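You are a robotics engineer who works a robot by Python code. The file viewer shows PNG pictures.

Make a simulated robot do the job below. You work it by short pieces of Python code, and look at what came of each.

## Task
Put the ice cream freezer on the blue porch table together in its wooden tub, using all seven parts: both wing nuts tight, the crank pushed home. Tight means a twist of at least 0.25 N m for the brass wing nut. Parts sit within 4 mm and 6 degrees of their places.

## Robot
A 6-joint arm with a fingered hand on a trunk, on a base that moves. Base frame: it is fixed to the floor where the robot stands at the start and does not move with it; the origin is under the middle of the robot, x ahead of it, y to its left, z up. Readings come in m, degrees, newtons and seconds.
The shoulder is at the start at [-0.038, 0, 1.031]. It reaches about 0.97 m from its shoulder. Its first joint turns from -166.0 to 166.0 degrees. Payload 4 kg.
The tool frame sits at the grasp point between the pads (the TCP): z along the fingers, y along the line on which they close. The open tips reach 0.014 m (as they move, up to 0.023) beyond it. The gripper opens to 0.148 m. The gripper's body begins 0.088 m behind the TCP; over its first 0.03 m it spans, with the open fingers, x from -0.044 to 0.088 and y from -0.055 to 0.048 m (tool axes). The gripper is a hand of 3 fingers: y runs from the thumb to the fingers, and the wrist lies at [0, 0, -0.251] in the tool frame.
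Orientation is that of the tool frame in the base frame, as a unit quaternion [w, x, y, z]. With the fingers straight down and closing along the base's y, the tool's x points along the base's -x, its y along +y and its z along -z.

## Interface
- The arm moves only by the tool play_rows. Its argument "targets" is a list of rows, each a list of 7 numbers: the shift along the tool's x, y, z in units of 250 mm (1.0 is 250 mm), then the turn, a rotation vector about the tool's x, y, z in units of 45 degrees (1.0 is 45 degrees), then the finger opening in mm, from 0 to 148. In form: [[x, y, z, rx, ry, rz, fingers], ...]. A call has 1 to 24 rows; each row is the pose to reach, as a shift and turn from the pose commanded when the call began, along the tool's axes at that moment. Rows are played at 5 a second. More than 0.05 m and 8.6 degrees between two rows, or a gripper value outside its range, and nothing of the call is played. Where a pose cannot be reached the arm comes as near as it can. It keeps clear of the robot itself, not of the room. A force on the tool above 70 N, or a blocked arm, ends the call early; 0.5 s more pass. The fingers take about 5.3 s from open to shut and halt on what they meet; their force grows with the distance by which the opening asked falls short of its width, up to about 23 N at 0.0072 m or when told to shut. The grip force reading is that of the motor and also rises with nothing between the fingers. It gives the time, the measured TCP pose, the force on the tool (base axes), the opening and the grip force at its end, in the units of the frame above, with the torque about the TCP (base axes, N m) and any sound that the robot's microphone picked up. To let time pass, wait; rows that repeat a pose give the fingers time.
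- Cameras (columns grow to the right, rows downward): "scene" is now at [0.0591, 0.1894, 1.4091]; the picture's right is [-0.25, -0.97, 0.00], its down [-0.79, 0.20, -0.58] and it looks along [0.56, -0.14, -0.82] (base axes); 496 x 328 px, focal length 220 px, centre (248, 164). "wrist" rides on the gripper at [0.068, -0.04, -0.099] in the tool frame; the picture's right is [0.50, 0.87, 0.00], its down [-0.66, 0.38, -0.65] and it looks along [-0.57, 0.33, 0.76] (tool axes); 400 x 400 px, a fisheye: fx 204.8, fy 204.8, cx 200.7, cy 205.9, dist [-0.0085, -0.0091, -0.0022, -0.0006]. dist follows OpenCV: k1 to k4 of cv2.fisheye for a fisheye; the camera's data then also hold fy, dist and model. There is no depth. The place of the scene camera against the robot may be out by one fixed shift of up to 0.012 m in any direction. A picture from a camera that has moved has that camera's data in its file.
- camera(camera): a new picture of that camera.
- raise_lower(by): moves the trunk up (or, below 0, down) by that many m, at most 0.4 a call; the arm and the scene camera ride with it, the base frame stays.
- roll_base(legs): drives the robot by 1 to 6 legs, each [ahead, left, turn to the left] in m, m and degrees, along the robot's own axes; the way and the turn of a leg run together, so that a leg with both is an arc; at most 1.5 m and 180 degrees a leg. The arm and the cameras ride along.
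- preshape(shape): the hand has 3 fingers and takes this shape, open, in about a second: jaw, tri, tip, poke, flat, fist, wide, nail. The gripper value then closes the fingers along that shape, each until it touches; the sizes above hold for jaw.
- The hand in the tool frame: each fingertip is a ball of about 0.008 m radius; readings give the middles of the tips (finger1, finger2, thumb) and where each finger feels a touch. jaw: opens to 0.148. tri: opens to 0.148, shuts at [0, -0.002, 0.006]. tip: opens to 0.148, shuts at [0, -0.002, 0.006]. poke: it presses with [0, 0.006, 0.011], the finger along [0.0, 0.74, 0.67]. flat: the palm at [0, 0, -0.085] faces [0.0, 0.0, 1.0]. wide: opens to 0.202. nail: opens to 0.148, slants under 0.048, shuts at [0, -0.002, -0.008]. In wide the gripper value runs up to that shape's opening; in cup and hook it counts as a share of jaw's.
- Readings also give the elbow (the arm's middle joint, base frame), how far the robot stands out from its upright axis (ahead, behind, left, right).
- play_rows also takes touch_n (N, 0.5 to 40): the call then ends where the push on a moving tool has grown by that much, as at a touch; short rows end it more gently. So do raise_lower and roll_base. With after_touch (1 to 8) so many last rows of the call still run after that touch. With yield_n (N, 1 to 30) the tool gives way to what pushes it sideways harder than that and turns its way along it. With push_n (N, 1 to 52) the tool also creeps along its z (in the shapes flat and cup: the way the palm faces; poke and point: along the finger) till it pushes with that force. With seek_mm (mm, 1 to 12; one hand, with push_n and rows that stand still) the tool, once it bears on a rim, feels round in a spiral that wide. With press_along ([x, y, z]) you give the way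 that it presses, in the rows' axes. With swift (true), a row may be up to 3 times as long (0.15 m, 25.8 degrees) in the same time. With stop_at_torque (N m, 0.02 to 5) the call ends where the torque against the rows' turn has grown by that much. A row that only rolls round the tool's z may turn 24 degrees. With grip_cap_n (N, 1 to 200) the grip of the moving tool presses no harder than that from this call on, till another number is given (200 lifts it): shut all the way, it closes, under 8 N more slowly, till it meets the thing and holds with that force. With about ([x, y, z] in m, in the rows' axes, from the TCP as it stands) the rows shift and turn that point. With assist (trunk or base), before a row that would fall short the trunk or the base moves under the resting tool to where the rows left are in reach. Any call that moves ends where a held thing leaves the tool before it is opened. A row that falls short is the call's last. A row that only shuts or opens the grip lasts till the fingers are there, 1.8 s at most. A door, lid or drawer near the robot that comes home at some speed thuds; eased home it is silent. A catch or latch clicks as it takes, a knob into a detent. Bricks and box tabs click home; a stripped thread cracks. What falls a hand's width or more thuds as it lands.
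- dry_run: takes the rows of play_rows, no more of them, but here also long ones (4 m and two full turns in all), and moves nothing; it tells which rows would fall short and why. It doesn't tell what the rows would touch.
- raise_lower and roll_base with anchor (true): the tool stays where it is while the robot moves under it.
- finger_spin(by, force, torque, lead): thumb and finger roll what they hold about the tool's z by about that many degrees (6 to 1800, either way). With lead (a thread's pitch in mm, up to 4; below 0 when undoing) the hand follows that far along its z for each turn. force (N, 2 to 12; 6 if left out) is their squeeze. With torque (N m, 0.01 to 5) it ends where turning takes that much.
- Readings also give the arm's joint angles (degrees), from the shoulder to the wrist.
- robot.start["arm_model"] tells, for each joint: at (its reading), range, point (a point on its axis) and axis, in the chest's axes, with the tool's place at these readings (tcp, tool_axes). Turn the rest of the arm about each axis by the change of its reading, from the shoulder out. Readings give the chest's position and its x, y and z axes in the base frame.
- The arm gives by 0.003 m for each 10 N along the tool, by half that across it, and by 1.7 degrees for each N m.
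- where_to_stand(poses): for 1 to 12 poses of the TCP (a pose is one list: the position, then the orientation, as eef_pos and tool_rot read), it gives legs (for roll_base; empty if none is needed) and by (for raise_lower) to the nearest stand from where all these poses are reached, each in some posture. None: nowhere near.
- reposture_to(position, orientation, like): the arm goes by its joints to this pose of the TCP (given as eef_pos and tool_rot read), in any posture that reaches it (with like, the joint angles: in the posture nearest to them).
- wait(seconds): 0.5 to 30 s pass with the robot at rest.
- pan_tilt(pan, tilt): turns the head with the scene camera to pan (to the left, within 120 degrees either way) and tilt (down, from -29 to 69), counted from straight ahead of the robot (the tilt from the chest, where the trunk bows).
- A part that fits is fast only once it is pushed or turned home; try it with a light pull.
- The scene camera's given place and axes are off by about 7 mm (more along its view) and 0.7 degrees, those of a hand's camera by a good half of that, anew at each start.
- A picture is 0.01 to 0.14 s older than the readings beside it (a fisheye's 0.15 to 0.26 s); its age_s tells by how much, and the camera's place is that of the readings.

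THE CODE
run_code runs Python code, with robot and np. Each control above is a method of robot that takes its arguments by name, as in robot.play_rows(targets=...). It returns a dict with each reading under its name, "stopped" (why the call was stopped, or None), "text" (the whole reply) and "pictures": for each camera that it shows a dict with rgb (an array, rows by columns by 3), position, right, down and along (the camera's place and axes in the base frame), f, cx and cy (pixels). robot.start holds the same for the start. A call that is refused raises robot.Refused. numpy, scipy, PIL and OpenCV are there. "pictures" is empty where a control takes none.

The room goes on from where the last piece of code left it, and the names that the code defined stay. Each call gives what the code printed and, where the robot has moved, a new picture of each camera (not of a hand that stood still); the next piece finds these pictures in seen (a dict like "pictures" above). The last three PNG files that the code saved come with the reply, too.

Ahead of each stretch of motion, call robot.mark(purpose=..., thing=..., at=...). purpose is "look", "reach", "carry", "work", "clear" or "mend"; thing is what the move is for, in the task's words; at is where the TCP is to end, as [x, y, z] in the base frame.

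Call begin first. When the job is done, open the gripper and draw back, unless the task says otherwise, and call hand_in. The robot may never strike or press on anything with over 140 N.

Request:
begin()

```text
The code runs in /workdir/runs/start0.
t: 0.0
eef_pos: [0.278, -0.2043, 1.0793]
tool_rot: [0.0, 0.0, 1.0, 0.0]
wrist_force: [-1.1, 0.5, 0.1]
ft_torque: [0.02, 0.01, -0.01]
grip_width: 0.1479
grip_force: 0.1
shape: jaw
fingertips: [[0.0709, 0.0415, 0.0062], [-0.0706, 0.0415, 0.0068], [-0.0007, -0.082, 0.0063]]
joint angles: [38.8, -8.8, 0.0, 108.8, 7.0, 71.7, -130.6]
elbow: [0.0172, 0.0111, 1.4008]
trunk travel left (down, up): [-0.182, 0.135]
robot x, y, heading: [-0.0012, 0.0001, 0.2]
stands out: [0.361, 0.312, 0.349, 0.296]
chest position: [-0.0683, 0.001, 1.0362]
chest axes: [[0.9827, 0.0, -0.1852], [0.0, 1.0, 0.0], [0.1852, 0.0, 0.9827]]
head pan, tilt: [-14.2, 54.7]
at 0 s; pictures: scene, wrist
```

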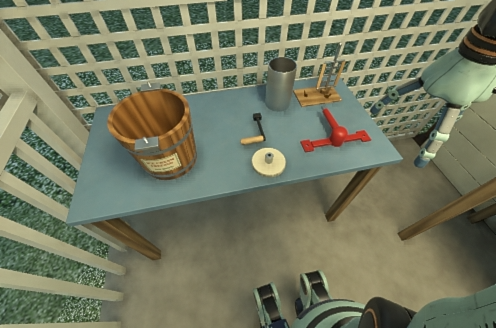

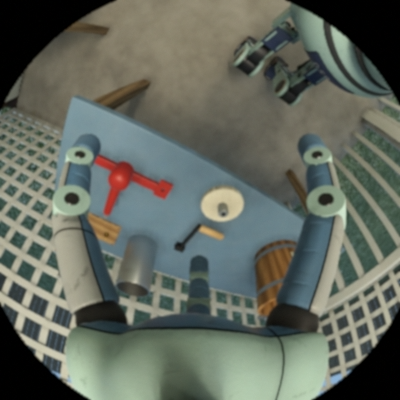

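```python
from PIL import Image
import cv2, os
s=robot.start
for k,v in s.items():
    if k!='pictures': print(k, v)
for c,p in s['pictures'].items():
    print(c,{k:(v if k!='rgb' else v.shape) for k,v in p.items()})
def save(p,name,scale=3,box=None):
    im=Image.fromarray(p['rgb'] if isinstance(p,dict) else p)
    if box: im=im.crop(box)
    im=im.resize((int(im.width*scale),int(im.height*scale)),Image.BICUBIC)
    im.save(name)
save(s['pictures']['scene'],'a.png',5,(90,30,390,220))
save(s['pictures']['wrist'],'b.png',3)
print(os.getcwd())
```

```text
stopped None
text t: 0.0
eef_pos: [0.278, -0.2043, 1.0793]
tool_rot: [0.0, 0.0, 1.0, 0.0]
wrist_force: [-1.1, 0.5, 0.1]
ft_torque: [0.02, 0.01, -0.01]
grip_width: 0.1479
grip_force: 0.1
shape: jaw
fingertips: [[0.0709, 0.0415, 0.0062], [-0.0706, 0.0415, 0.0068], [-0.0007, -0.082, 0.0063]]
joint angles: [38.8, -8.8, 0.0, 108.8, 7.0, 71.7, -130.6]
elbow: [0.0172, 0.0111, 1.4008]
trunk travel left (down, up): [-0.182, 0.135]
robot x, y, heading: [-0.0012, 0.0001, 0.2]
stands out: [0.361, 0.312, 0.349, 0.296]
chest position: [-0.0683, 0.001, 1.0362]
chest axes: [[0.9827, 0.0, -0.1852], [0.0, 1.0, 0.0], [0.1852, 0.0, 0.9827]]
head pan, tilt: [-14.2, 54.7]
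t 0.0
eef_pos [0.278, -0.2043, 1.0793]
tool_rot [0.0, 0.0, 1.0, 0.0]
wrist_force [-1.1, 0.5, 0.1]
ft_torque [0.02, 0.01, -0.01]
grip_width 0.1479
grip_force 0.1
shape jaw
fingertips [[0.0709, 0.0415, 0.0062], [-0.0706, 0.0415, 0.0068], [-0.0007, -0.082, 0.0063]]
joint angles [38.8, -8.8, 0.0, 108.8, 7.0, 71.7, -130.6]
elbow [0.0172, 0.0111, 1.4008]
trunk travel left (down, up) [-0.182, 0.135]
robot x, y, heading [-0.0012, 0.0001, 0.2]
stands out [0.361, 0.312, 0.349, 0.296]
chest position [-0.0683, 0.001, 1.0362]
chest axes [[0.9827, 0.0, -0.1852], [0.0, 1.0, 0.0], [0.1852, 0.0, 0.9827]]
head pan, tilt [-14.2, 54.7]
arm_model {'at': [38.84, -8.76, 0.0, 108.82, 7.02, 71.72, -130.57], 'range': [[-164.0, 164.0], [-84.0, 118.0], [0.0, 0.0], [2.0, 147.0], [-164.0, 164.0], [-115.0, 115.0], [-172.0, 172.0]], 'point': [[0.03, 0.0, -0.1675], [0.03, 0.0, 0.0], [0.0167, 0.0107, 0.111], [0.0148, 0.0122, 0.3758], [0.1048, -0.0602, 0.3939], [0.2851, -0.2054, 0.3529], [0.298, -0.2054, 0.2841]], 'axis': [[0.0, 0.0, -1.0], [0.6271, 0.7789, 0.0], [0.0, 0.0, 0.0], [0.6271, 0.7789, 0.0], [0.767, -0.6175, -0.1746], [0.639, 0.7597, 0.1204], [0.1852, 0.0, -0.9827]], 'slides': [False, False, False, False, False, False, False], 'tcp': [0.3315, -0.2054, 0.1066], 'tool_axes': [[-0.9827, -0.0001, -0.1852], [-0.0001, 1.0, -0.0001], [0.1852, 0.0, -0.9827]]}
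scene {'position': array([0.0591, 0.1894, 1.4091]), 'right': array([-0.2453, -0.9695,  0.    ]), 'down': array([-0.7911,  0.2002, -0.578 ]), 'along': array([ 0.5604, -0.1418, -0.816 ]), 'f': 219.8, 'cx': 248.0, 'cy': 164.0, 'age_s': 0.022, 'rgb': (328, 496, 3)}
wrist {'position': array([ 0.2094, -0.2445,  1.1797]), 'right': array([-5.011e-01,  8.654e-01, -4.000e-04]), 'down': array([0.6547, 0.3793, 0.6537]), 'along': array([ 0.5659,  0.3273, -0.7566]), 'f': 204.8, 'cx': 200.7, 'cy': 205.9, 'fy': 204.8, 'dist': array([-0.0085, -0.0091, -0.0022, -0.0006]), 'model': 'fisheye', 'age_s': 0.22, 'rgb': (400, 400, 3)}
/workdir/runs/start0
at 0 s; pictures: a.png, b.png
```

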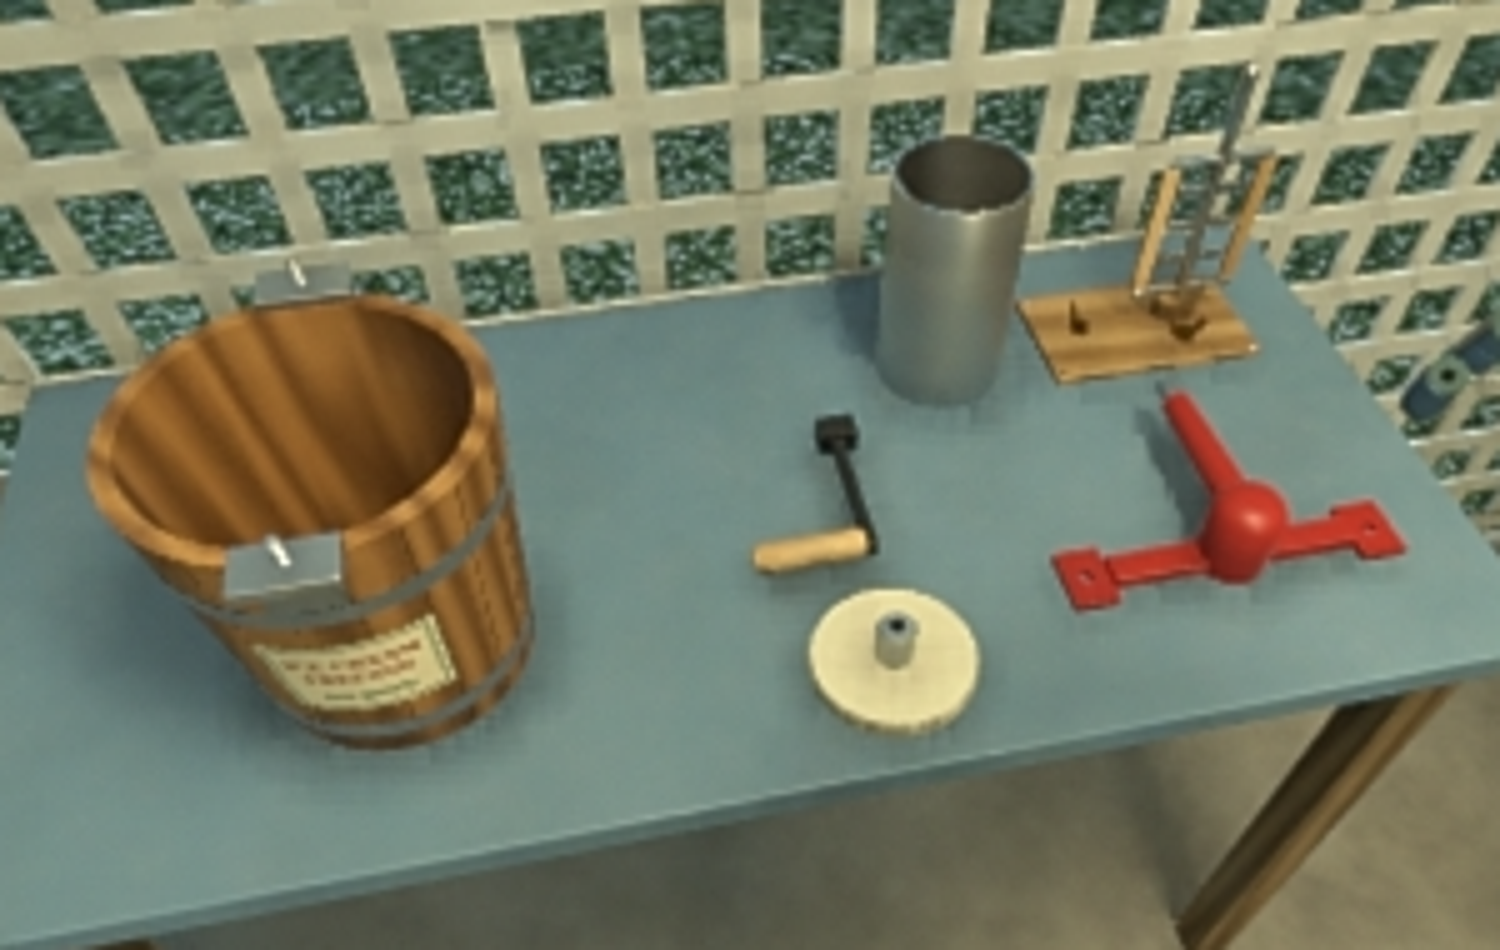

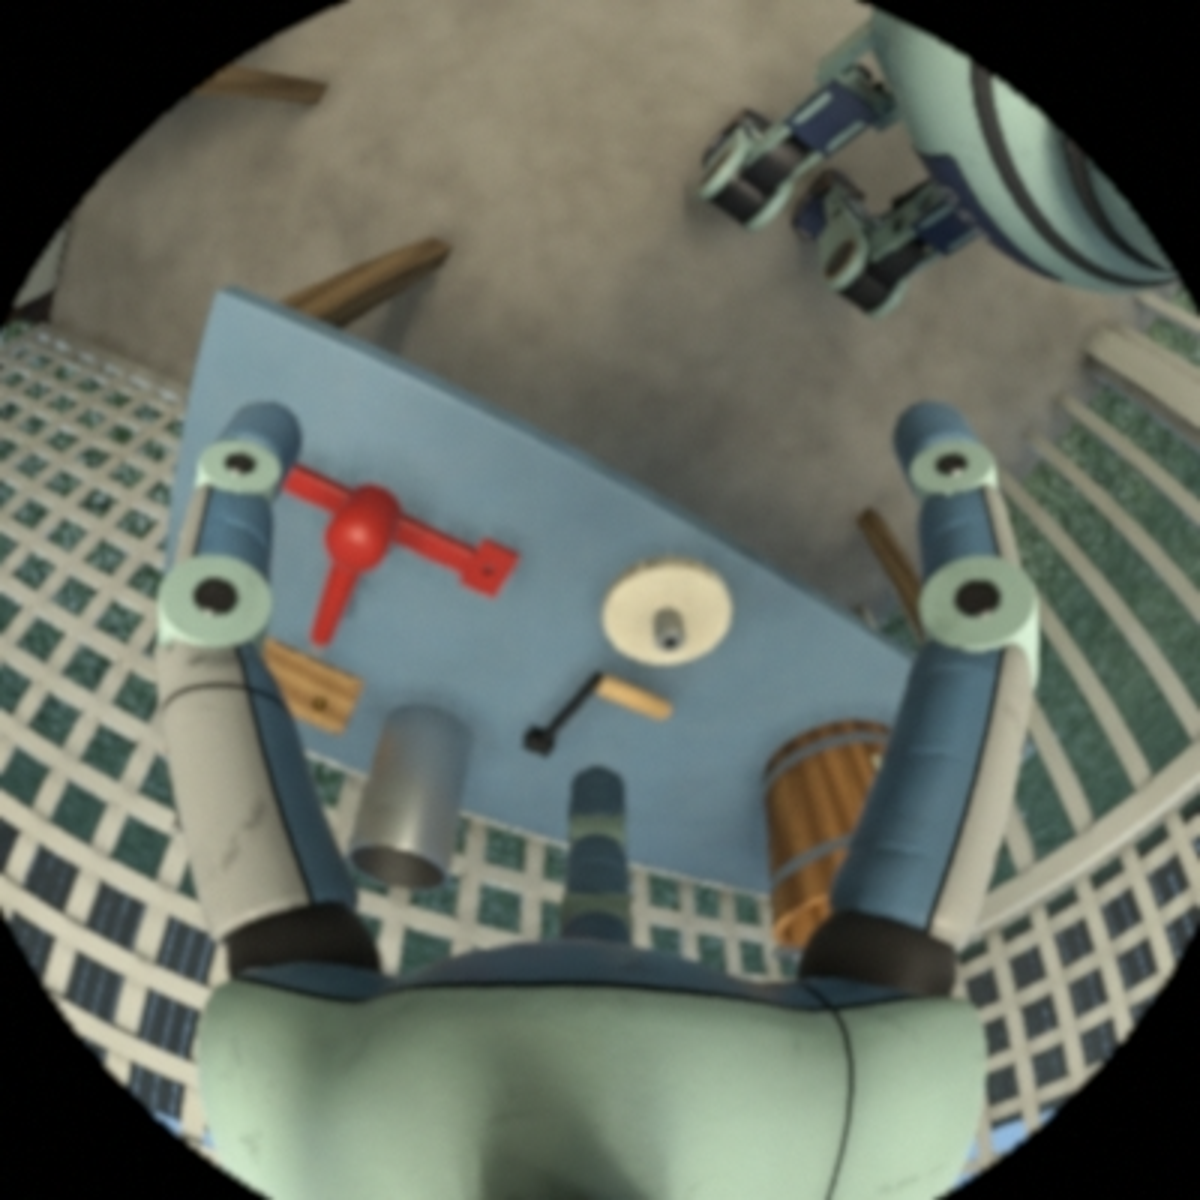

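```python
from scipy.spatial.transform import Rotation as Rot
from scipy.optimize import least_squares
def ray(p,uv):
    u,v=uv
    if p.get('model')=='fisheye':
        x=(u-p['cx'])/p['f']; y=(v-p['cy'])/p['fy']
        td=np.hypot(x,y); k=p['dist']; t=td
        for _ in range(20):
            t=td/(1+k[0]*t**2+k[1]*t**4+k[2]*t**6+k[3]*t**8)
        d=np.array([np.sin(t)*x/max(td,1e-9),np.sin(t)*y/max(td,1e-9),np.cos(t)])
    else:
        d=np.array([(u-p['cx'])/p['f'],(v-p['cy'])/p['f'],1.0])
    w=d[0]*np.array(p['right'])+d[1]*np.array(p['down'])+d[2]*np.array(p['along'])
    return w/np.linalg.norm(w)
def proj(p,X):
    X=np.asarray(X,float); D=X-np.array(p['position'])
    x=D@np.array(p['right']); y=D@np.array(p['down']); z=D@np.array(p['along'])
    if p.get('model')=='fisheye':
        r=np.hypot(x,y); t=np.arctan2(r,z); k=p['dist']
        td=t*(1+k[0]*t**2+k[1]*t**4+k[2]*t**6+k[3]*t**8)
        r=np.maximum(r,1e-9)
        return np.stack([p['cx']+p['f']*td*x/r,p['cy']+p['fy']*td*y/r],-1)
    return np.stack([p['cx']+p['f']*x/z,p['cy']+p['f']*y/z],-1)
def onz(p,uv,z):
    d=ray(p,uv); o=np.array(p['position']); return o+d*(z-o[2])/d[2]
def tri(obs):
    A=np.zeros((3,3));b=np.zeros(3)
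    for p,uv in obs:
        d=ray(p,uv);M=np.eye(3)-np.outer(d,d);A+=M;b+=M@np.array(p['position'])
    X=np.linalg.solve(A,b)
    return X,[np.round(proj(p,X)-np.array(uv),1) for p,uv in obs]
np.set_printoptions(precision=4,suppress=True,linewidth=150)
S0=s['pictures']['scene'];W0=s['pictures']['wrist']
def sc(u,v): return (90+u/5,30+v/5)
def wc(u,v): return (u/3,v/3)
for n,a,b in [('lid top',sc(898,625),wc(670,640)),('hole L',sc(1088,576),wc(487,570)),('table corner',(402,158),wc(222,290)),('crank hub',sc(836,430),wc(540,742)),('handle end',sc(755,560),wc(670,712)),('can top',sc(963,173),wc(400,866)),('nut',sc(1079,325),wc(319,704)),('board',sc(1060,380),wc(364,682))]:
    print(n,*tri([(S0,a),(W0,b)]))
def avgpic(cam,n=6):
    ps=[robot.camera(camera=cam)['pictures'][cam] for _ in range(n)]
    p=dict(ps[-1]); p['rgb']=np.clip(np.mean([q['rgb'].astype(float) for q in ps],0)+.5,0,255).astype(np.uint8)
    return p
S0a=avgpic('scene')
save(S0a,'a.png',12,(255,35,375,125))
save(S0a,'b.png',10,(100,75,210,185))
save(S0a,'c.png',9,(230,100,380,185))
```

```text
lid top [ 0.5058 -0.0046  0.7799] [array([0.2, 1.1]), array([-0.6,  1.4])]
hole L [ 0.5393 -0.1732  0.748 ] [array([0.1, 0.8]), array([-0.5,  1.2])]
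table corner [ 0.3779 -0.4561  0.7839] [array([0.3, 0.4]), array([-0.2,  0.7])]
crank hub [ 0.7401 -0.0241  0.7499] [array([0.1, 1.6]), array([-0.9,  1.8])]
handle end [0.6185 0.0759 0.7476] [array([0.1, 1. ]), array([-0.6,  1.2])]
can top [ 0.8171 -0.1416  0.9194] [array([-0.5,  2.8]), array([-1.6,  2.7])]
nut [ 0.8139 -0.2778  0.7561] [array([-0.2,  1.7]), array([-1.1,  1.8])]
board [ 0.7541 -0.2367  0.7482] [array([-0.1,  1.8]), array([-1.1,  2. ])]
at 0 s; pictures: a.png, b.png, c.png
```

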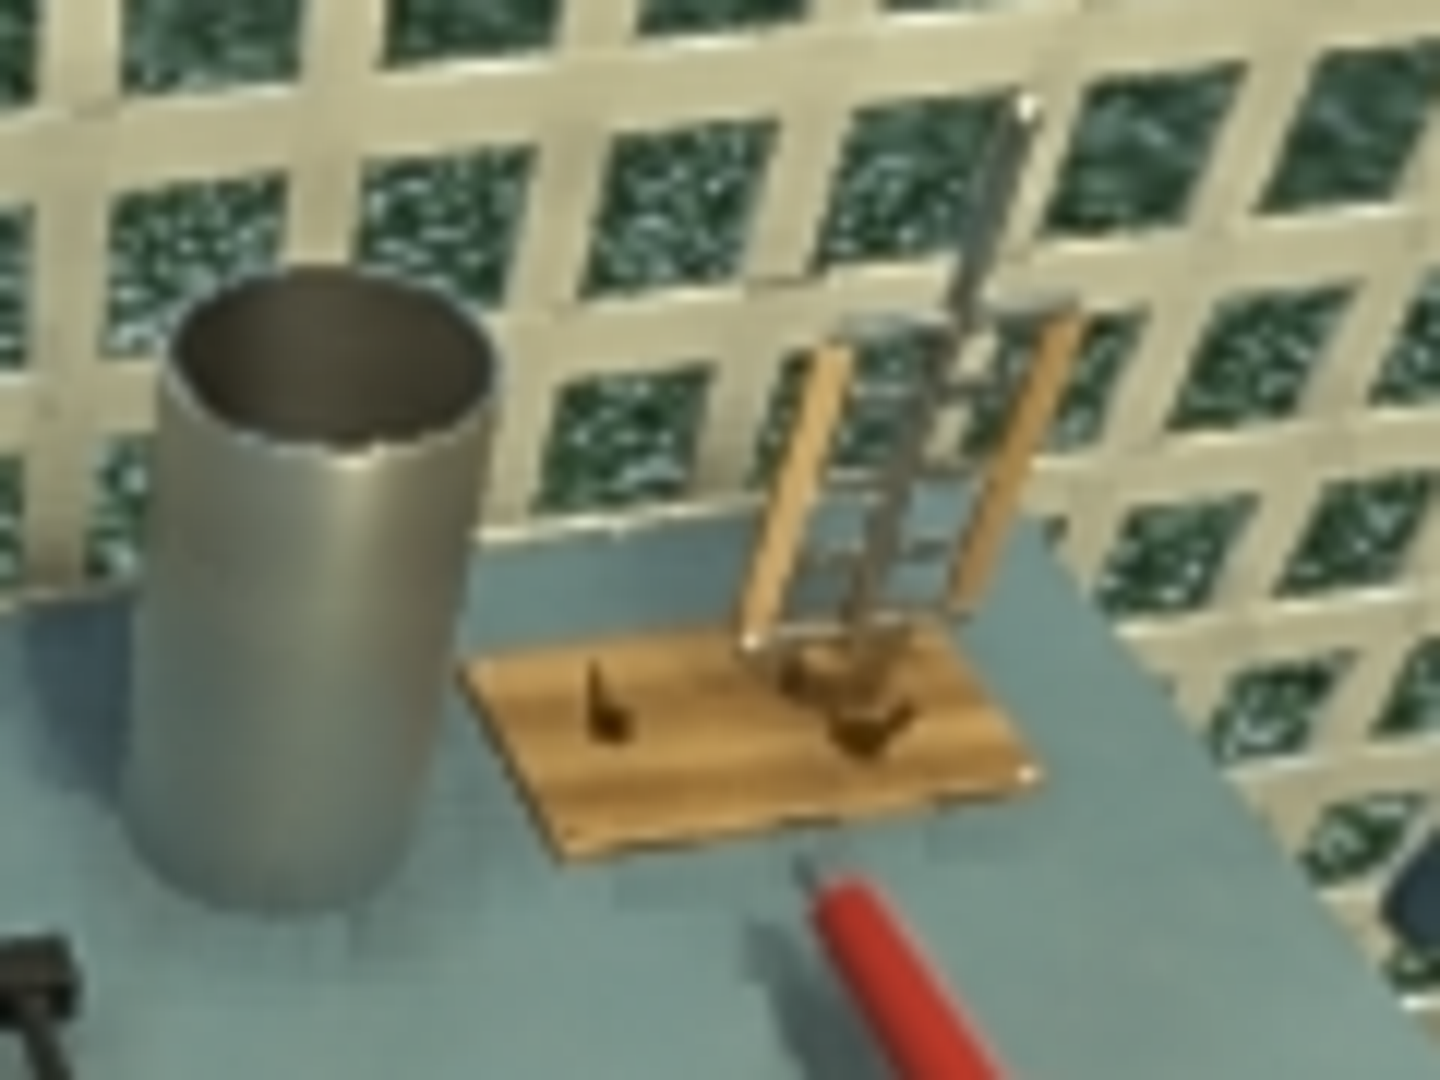

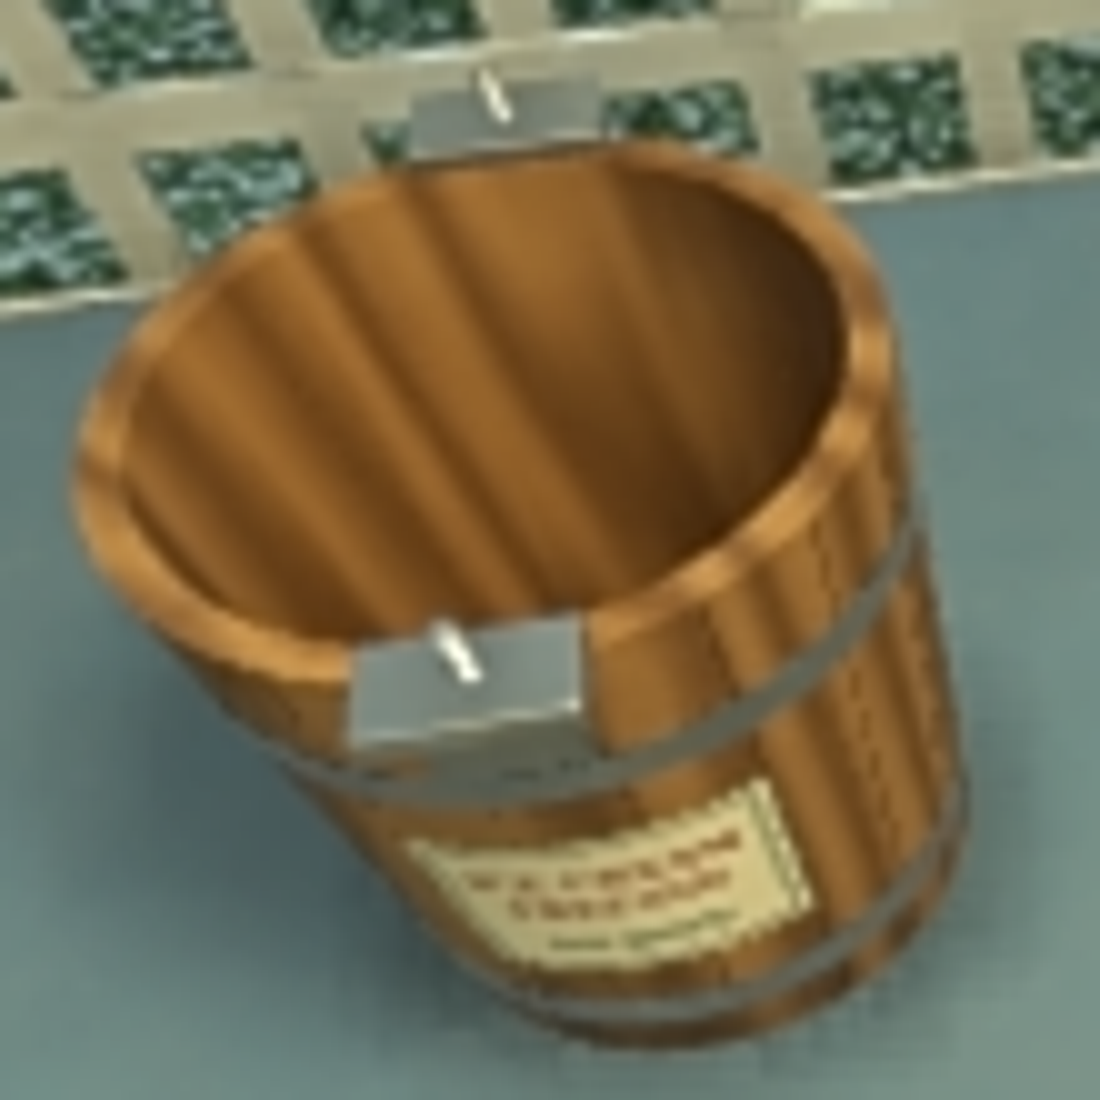

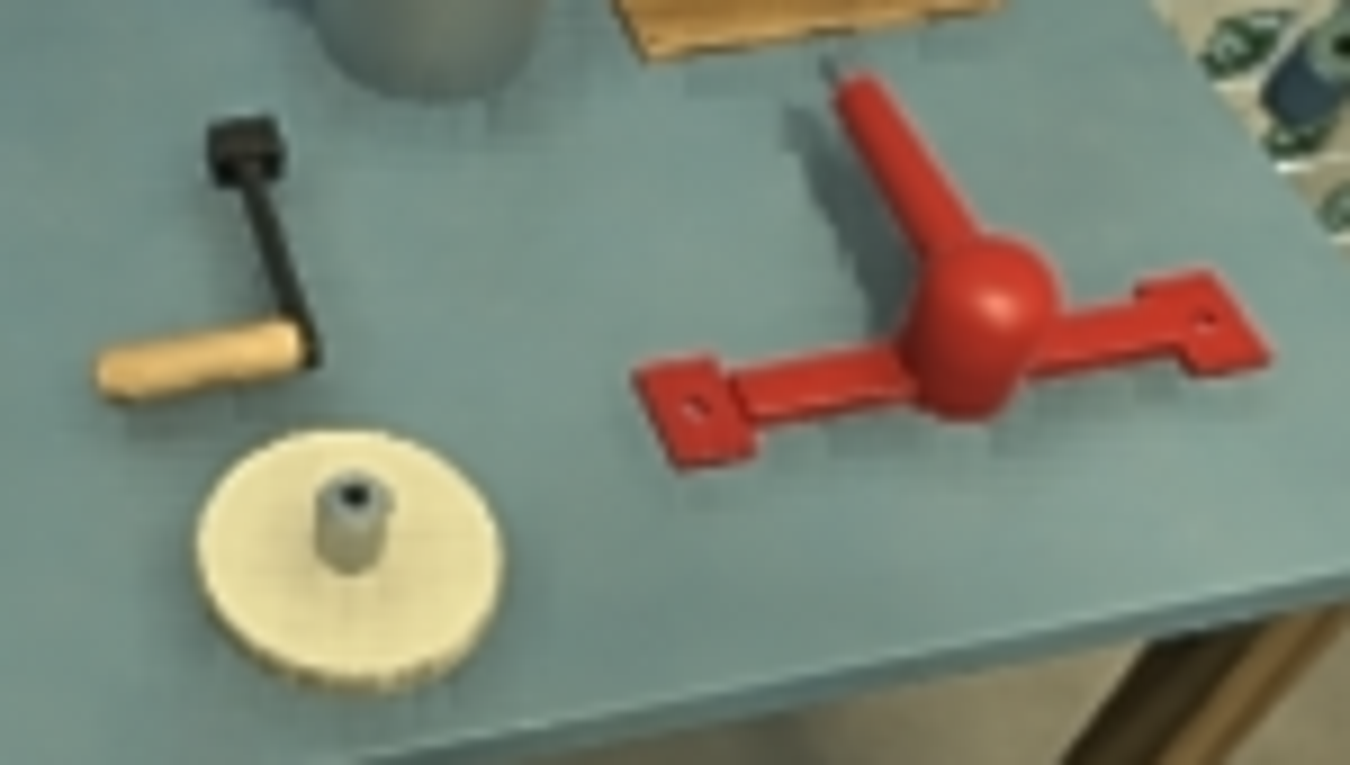

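```python
zt=0.74
def a_(u,v): return (255+u/12,35+v/12)
def b_(u,v): return (100+u/10,75+v/10)
def c_(u,v): return (230+u/9,100+v/9)
for n,uv in [('tFR',(402,158)),('tFL',(67,221)),('tBL',sc(35,390)),('tBR',sc(1255,235)),('board1',a_(462,668)),('board2',a_(565,852)),('board3',a_(1040,778)),('board4',a_(935,615)),('can front',a_(270,910)),('tub front',b_(680,1050))]:
    print(n,onz(S0,uv,zt))
for n,uv in [('nutA',a_(608,728)),('nutB',a_(865,742)),('dasher base',a_(850,690)),('holeL',c_(697,406)),('holeR',c_(1207,318)),('hub',c_(246,150)),('elbow',c_(310,345)),('handle end',c_(98,378)),('lid',c_(350,555))]:
    print(n,onz(S0,uv,zt+0.01))
def fitcirc(P):
    P=np.array(P)[:,:2]
    A=np.c_[2*P,np.ones(len(P))];b=(P**2).sum(1);x=np.linalg.lstsq(A,b,rcond=None)[0]
    r=np.sqrt(x[2]+x[0]**2+x[1]**2);return x[:2],r,np.std(np.linalg.norm(P-x[:2],axis=1))
rim=[b_(*q) for q in [(75,470),(130,360),(250,245),(700,150),(830,210),(892,330),(860,450),(760,560),(640,630),(300,678),(180,635),(100,560)]]
for z in [0.96,0.98,1.0,1.02]:
    print(z,fitcirc([onz(S0,q,z) for q in rim]),onz(S0,b_(472,675),z+.004),onz(S0,b_(503,118),z+.004))
print(fitcirc([onz(S0,b_(*q),zt) for q in [(520,1015),(600,1043),(680,1050),(780,1030),(870,975),(940,895),(965,830)]]))
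crim=[a_(*q) for q in [(162,360),(210,295),(330,265),(440,295),(500,370),(450,440),(350,458),(240,435)]]
for z in [0.9,0.92,0.94,0.96]:
    print(z,fitcirc([onz(S0,q,z) for q in crim]))
print(fitcirc([onz(S0,a_(*q),zt) for q in [(122,780),(150,850),(210,895),(290,912),(360,895),(405,840)]]))
for z in [.98,1.0,1.02,1.04]: print(onz(S0,a_(1022,100),z))
```

```text
tFR [ 0.402  -0.5017  0.74  ]
tFL [0.4451 0.6802 0.74  ]
tBL [0.9901 0.6629 0.74  ]
tBR [ 0.9362 -0.5299  0.74  ]
board1 [ 0.8897 -0.2501  0.74  ]
board2 [ 0.7739 -0.2474  0.74  ]
board3 [ 0.7691 -0.4447  0.74  ]
board4 [ 0.8747 -0.453   0.74  ]
can front [ 0.7704 -0.1276  0.74  ]
tub front [0.5208 0.3653 0.74  ]
nutA [ 0.8277 -0.2854  0.75  ]
nutB [ 0.795  -0.3794  0.75  ]
dasher base [ 0.8262 -0.3881  0.75  ]
holeL [ 0.5425 -0.1729  0.75  ]
holeR [ 0.5343 -0.4158  0.75  ]
hub [ 0.7457 -0.0261  0.75  ]
elbow [ 0.6177 -0.0199  0.75  ]
handle end [0.622 0.076 0.75 ]
lid [ 0.503  -0.0027  0.75  ]
0.96 (array([0.619 , 0.3504]), np.float64(0.11706101759841123), np.float64(0.0012954100316157)) [0.4988 0.3554 0.964 ] [0.7469 0.3483 0.964 ]
0.98 (array([0.5941, 0.3432]), np.float64(0.11184787942880522), np.float64(0.0012377208741177622)) [0.4791 0.3479 0.984 ] [0.716  0.3411 0.984 ]
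1.0 (array([0.5691, 0.336 ]), np.float64(0.10663474125920586), np.float64(0.001180031716619866)) [0.4593 0.3405 1.004 ] [0.6851 0.334  1.004 ]
1.02 (array([0.5442, 0.3289]), np.float64(0.1014216030896032), np.float64(0.0011223425591219407)) [0.4395 0.333  1.024 ] [0.6542 0.3269 1.024 ]
(array([0.6156, 0.35  ]), np.float64(0.095915820550986), np.float64(0.0006593028402824668))
0.9 (array([ 0.8641, -0.1639]), np.float64(0.05907679886595688), np.float64(0.0012406987776475773))
0.92 (array([ 0.8324, -0.15  ]), np.float64(0.05675596606822735), np.float64(0.0011919579103269176))
0.94 (array([ 0.8008, -0.1361]), np.float64(0.05443513327050822), np.float64(0.001143217043006237))
0.96 (array([ 0.7692, -0.1222]), np.float64(0.05211430047280064), np.float64(0.001094476175685569))
(array([ 0.8249, -0.1452]), np.float64(0.05613520596331248), np.float64(0.002356162477265721))
[ 0.8265 -0.377   0.98  ]
[ 0.7907 -0.3506  1.    ]
[ 0.755  -0.3242  1.02  ]
[ 0.7192 -0.2978  1.04  ]
at 0 s; pictures: none, as the robot has not moved
```

```python
R0=Rot.from_quat([0,1,0,0])
def Rz(psi): return Rot.from_euler('z',psi,degrees=True)*R0
def q_(R): x,y,z,w=R.as_quat(); return [float(w),float(x),float(y),float(z)]
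def Rq(q): return Rot.from_quat([q[1],q[2],q[3],q[0]])
def pose(p,R): return [float(v) for v in p]+q_(R)
P=[pose(p,Rz(0)) for p in [(0.825,-0.146,0.89),(0.825,-0.146,1.0),(0.617,0.35,1.17),(0.617,0.35,0.92),(0.83,-0.385,0.96),(0.83,-0.385,1.05),(0.617,0.35,1.24),(0.503,0,0.77),(0.538,-0.294,0.77),(0.795,-0.379,0.76),(0.741,0.347,1.03),(0.495,0.354,0.98)]]
r=robot.where_to_stand(poses=P); print(r['text'])
r=robot.where_to_stand(poses=P[:4]); print(r['text'])
am=s['arm_model']
pt=np.array(am['point']);print(np.linalg.norm(pt[3]-pt[1]),np.linalg.norm(pt[5]-pt[3]),np.linalg.norm(np.array(am['tcp'])-pt[5]))
save(S0a,'a.png',3)
```

```text
legs: None
by: None
legs: [[0.3, 0.0, 0.0]]
by: 0.1
0.3763050889903032 0.3477589107413353 0.2506324998877839
at 0 s; pictures: scene, wrist, a.png
```

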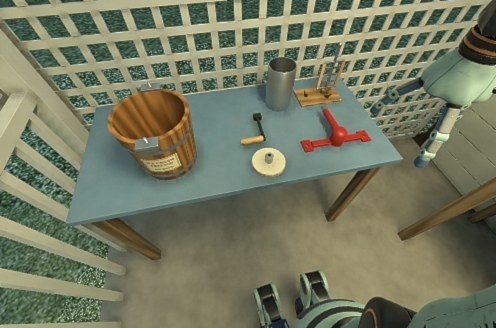

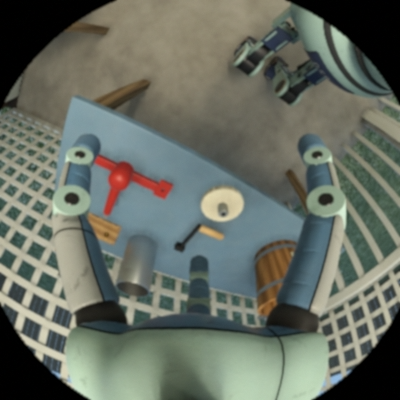

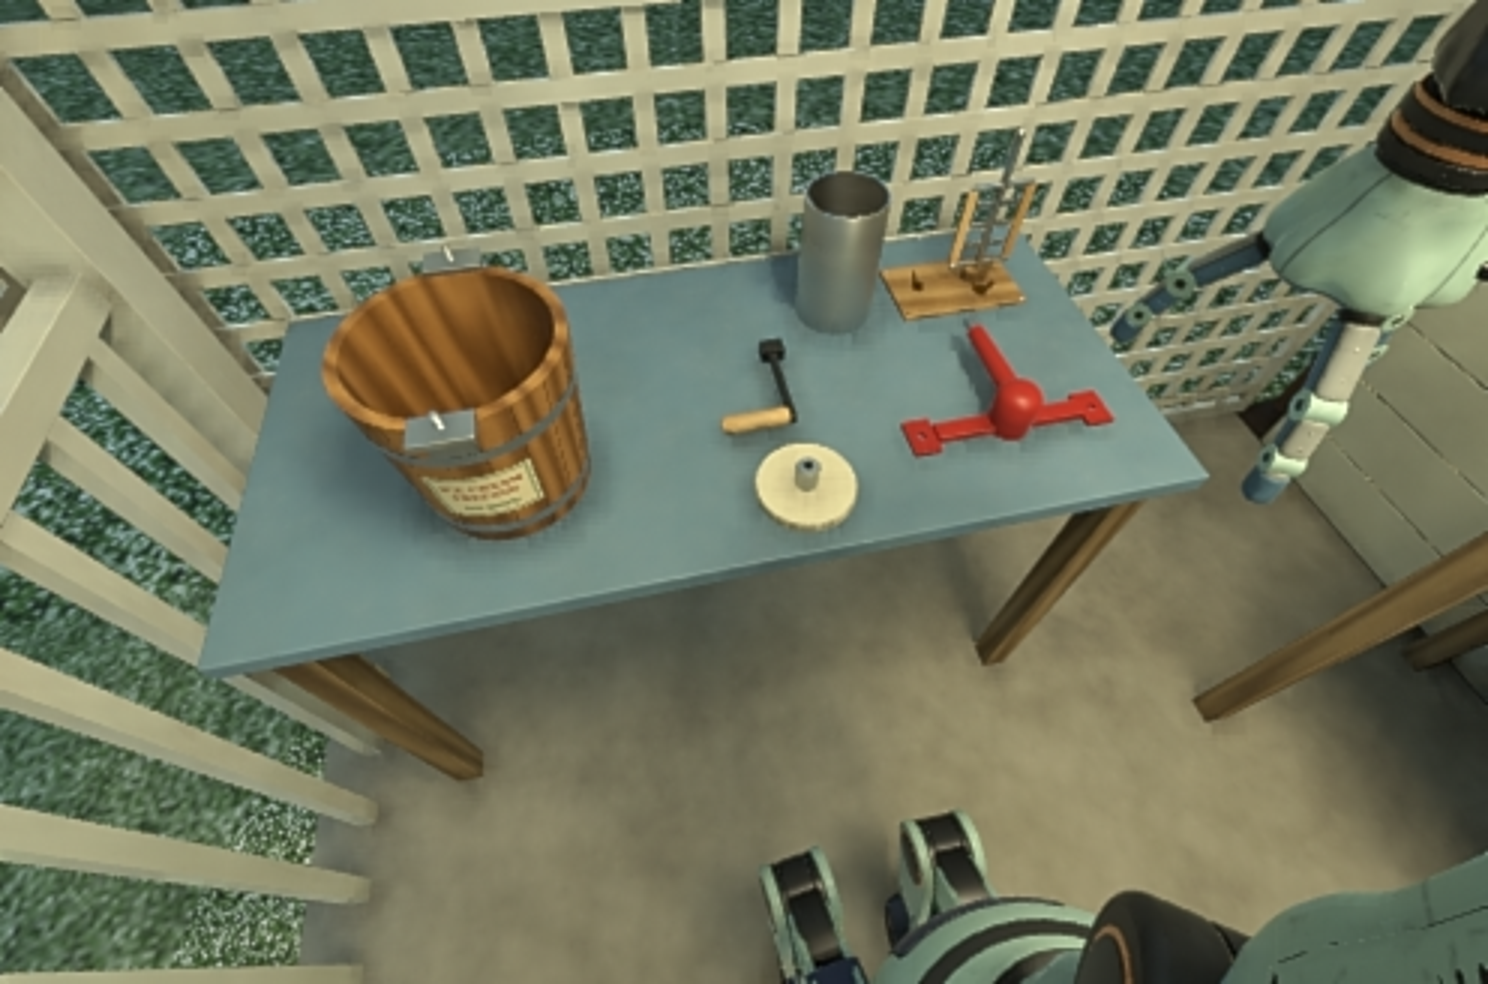

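```python
print('knee L',*tri([(S0,(266,290)),(W0,wc(870,290))]))
print('knee R',*tri([(S0,(314,277)),(W0,wc(745,205))]))
for z in [0.7,0.8,0.9,1.0]:
    print(z,[onz(S0,uv,z)[:2] for uv in [(294,326),(312,308),(340,299),(365,303)]],[onz(W0,wc(*uv),z)[:2] for uv in [(890,50),(935,150),(1000,245),(1100,288)]])
def wts(ps,psi=0):
    r=robot.where_to_stand(poses=[pose(p,Rz(psi)) for p in ps]); return r['text'].replace('\n',' ')
print('dasher',wts([(0.83,-0.385,0.96),(0.83,-0.385,1.05)]))
print('dasher in',wts([(0.617,0.35,1.24),(0.617,0.35,0.98)]))
print('dasher both',wts([(0.83,-0.385,0.96),(0.83,-0.385,1.02),(0.617,0.35,1.22),(0.617,0.35,0.98)]))
print('nuts',wts([(0.795,-0.379,0.76),(0.828,-0.285,0.76)]))
print('nuts+studs',wts([(0.795,-0.379,0.76),(0.828,-0.285,0.76),(0.741,0.347,1.03),(0.495,0.354,0.98)]))
print('lid',wts([(0.503,0,0.76),(0.617,0.35,1.05),(0.617,0.35,0.95)]))
print('frame',wts([(0.538,-0.294,0.77),(0.617,0.35,1.08),(0.617,0.35,0.99)]))
for x in [0.9,0.95,1.0,1.05,1.1]: print(x,wts([(x,0,0.85)]))
```

```text
knee L [0.1334 0.0986 0.4294] [array([-0. , -0.1]), array([ 0., -0.])]
knee R [ 0.1362 -0.0965  0.4368] [array([-1.3, -1.8]), array([ 0.6, -1.9])]
0.7 [array([0.0168, 0.0768]), array([0.0417, 0.0155]), array([ 0.042 , -0.0677]), array([ 0.0168, -0.1294])] [array([-0.0274, -0.1321]), array([ 0.0217, -0.0538]), array([0.0425, 0.0449]), array([-0.0199,  0.1624])]
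0.8 [array([0.0228, 0.0927]), array([0.0442, 0.04  ]), array([ 0.0445, -0.0315]), array([ 0.0228, -0.0845])] [array([ 0.022 , -0.1555]), array([ 0.0608, -0.0936]), array([ 0.0773, -0.0154]), array([0.0279, 0.0776])]
0.9 [array([0.0288, 0.1086]), array([0.0466, 0.0646]), array([0.0469, 0.0048]), array([ 0.0287, -0.0395])] [array([ 0.0714, -0.179 ]), array([ 0.1   , -0.1333]), array([ 0.1121, -0.0757]), array([ 0.0757, -0.0072])]
1.0 [array([0.0347, 0.1245]), array([0.0491, 0.0891]), array([0.0493, 0.0411]), array([0.0347, 0.0055])] [array([ 0.1207, -0.2024]), array([ 0.1391, -0.1731]), array([ 0.1469, -0.1361]), array([ 0.1235, -0.0921])]
dasher legs: [[0.375, -0.15, 0.0]] by: 0.1
dasher in legs: [[0.225, 0.15, 0.0]] by: 0.1
dasher both legs: [[0.375, -0.075, 0.0]] by: 0.1
nuts legs: [[0.3, -0.15, 0.0]] by: 0.0
nuts+studs legs: [[0.375, -0.075, 0.0]] by: 0.1
lid legs: [[0.225, 0.075, 0.0]] by: 0.0
frame legs: [[0.225, 0.15, 0.0]] by: 0.0
0.9 legs: [[0.375, 0.0, 0.0]] by: 0.1
0.95 legs: [[0.375, 0.0, 0.0]] by: 0.1
1.0 legs: [[0.375, 0.0, 0.0]] by: 0.1
1.05 legs: None by: None
1.1 legs: None by: None
at 0 s; pictures: scene, wrist
```

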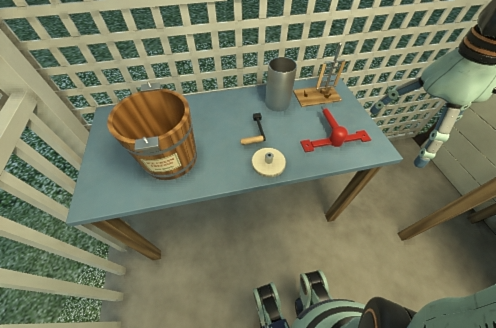

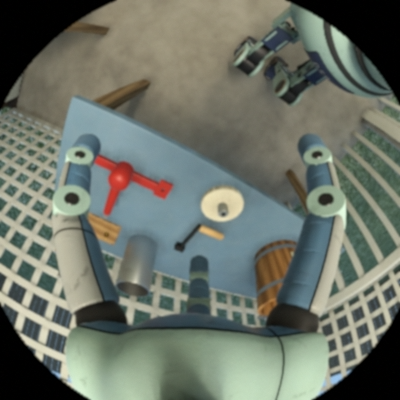

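```python
robot.mark(purpose='reach',thing='can',at=[0.825,-0.146,0.89])
r=robot.raise_lower(by=0.11); print(r['text'])
last=r
S1=avgpic('scene');W1=avgpic('wrist')
print({k:v for k,v in S1.items() if k!='rgb'})
save(S1,'a.png',3);save(W1,'b.png',3)
```

```text
t: 1.9
eef_pos: [0.2768, -0.2053, 1.1896]
tool_rot: [0.001, 0.0, 1.0, 0.0]
wrist_force: [0.6, -0.4, 0.0]
ft_torque: [0.0, -0.04, -0.03]
grip_width: 0.1479
grip_force: 0.1
shape: jaw
fingertips: [[0.0709, 0.0415, 0.0062], [-0.0706, 0.0415, 0.0068], [-0.0007, -0.082, 0.0063]]
joint angles: [38.2, -7.7, 0.0, 112.1, 4.2, 70.5, -129.4]
elbow: [0.015, 0.0094, 1.5186]
trunk travel left (down, up): [-0.292, 0.025]
robot x, y, heading: [-0.0012, 0.0001, 0.2]
stands out: [0.359, 0.264, 0.349, 0.296]
chest position: [-0.0502, 0.0011, 1.1469]
chest axes: [[0.994, 0.0, -0.1098], [0.0, 1.0, 0.0], [0.1098, 0.0, 0.994]]
head pan, tilt: [-14.2, 54.7]
{'position': array([0.0508, 0.1894, 1.5223]), 'right': array([-0.2453, -0.9695, -0.0003]), 'down': array([-0.7904,  0.2001, -0.5789]), 'along': array([ 0.5613, -0.1418, -0.8154]), 'f': 219.8, 'cx': 248.0, 'cy': 164.0, 'age_s': 0.024}
at 2 s; pictures: scene, wrist, a.png, b.png
```

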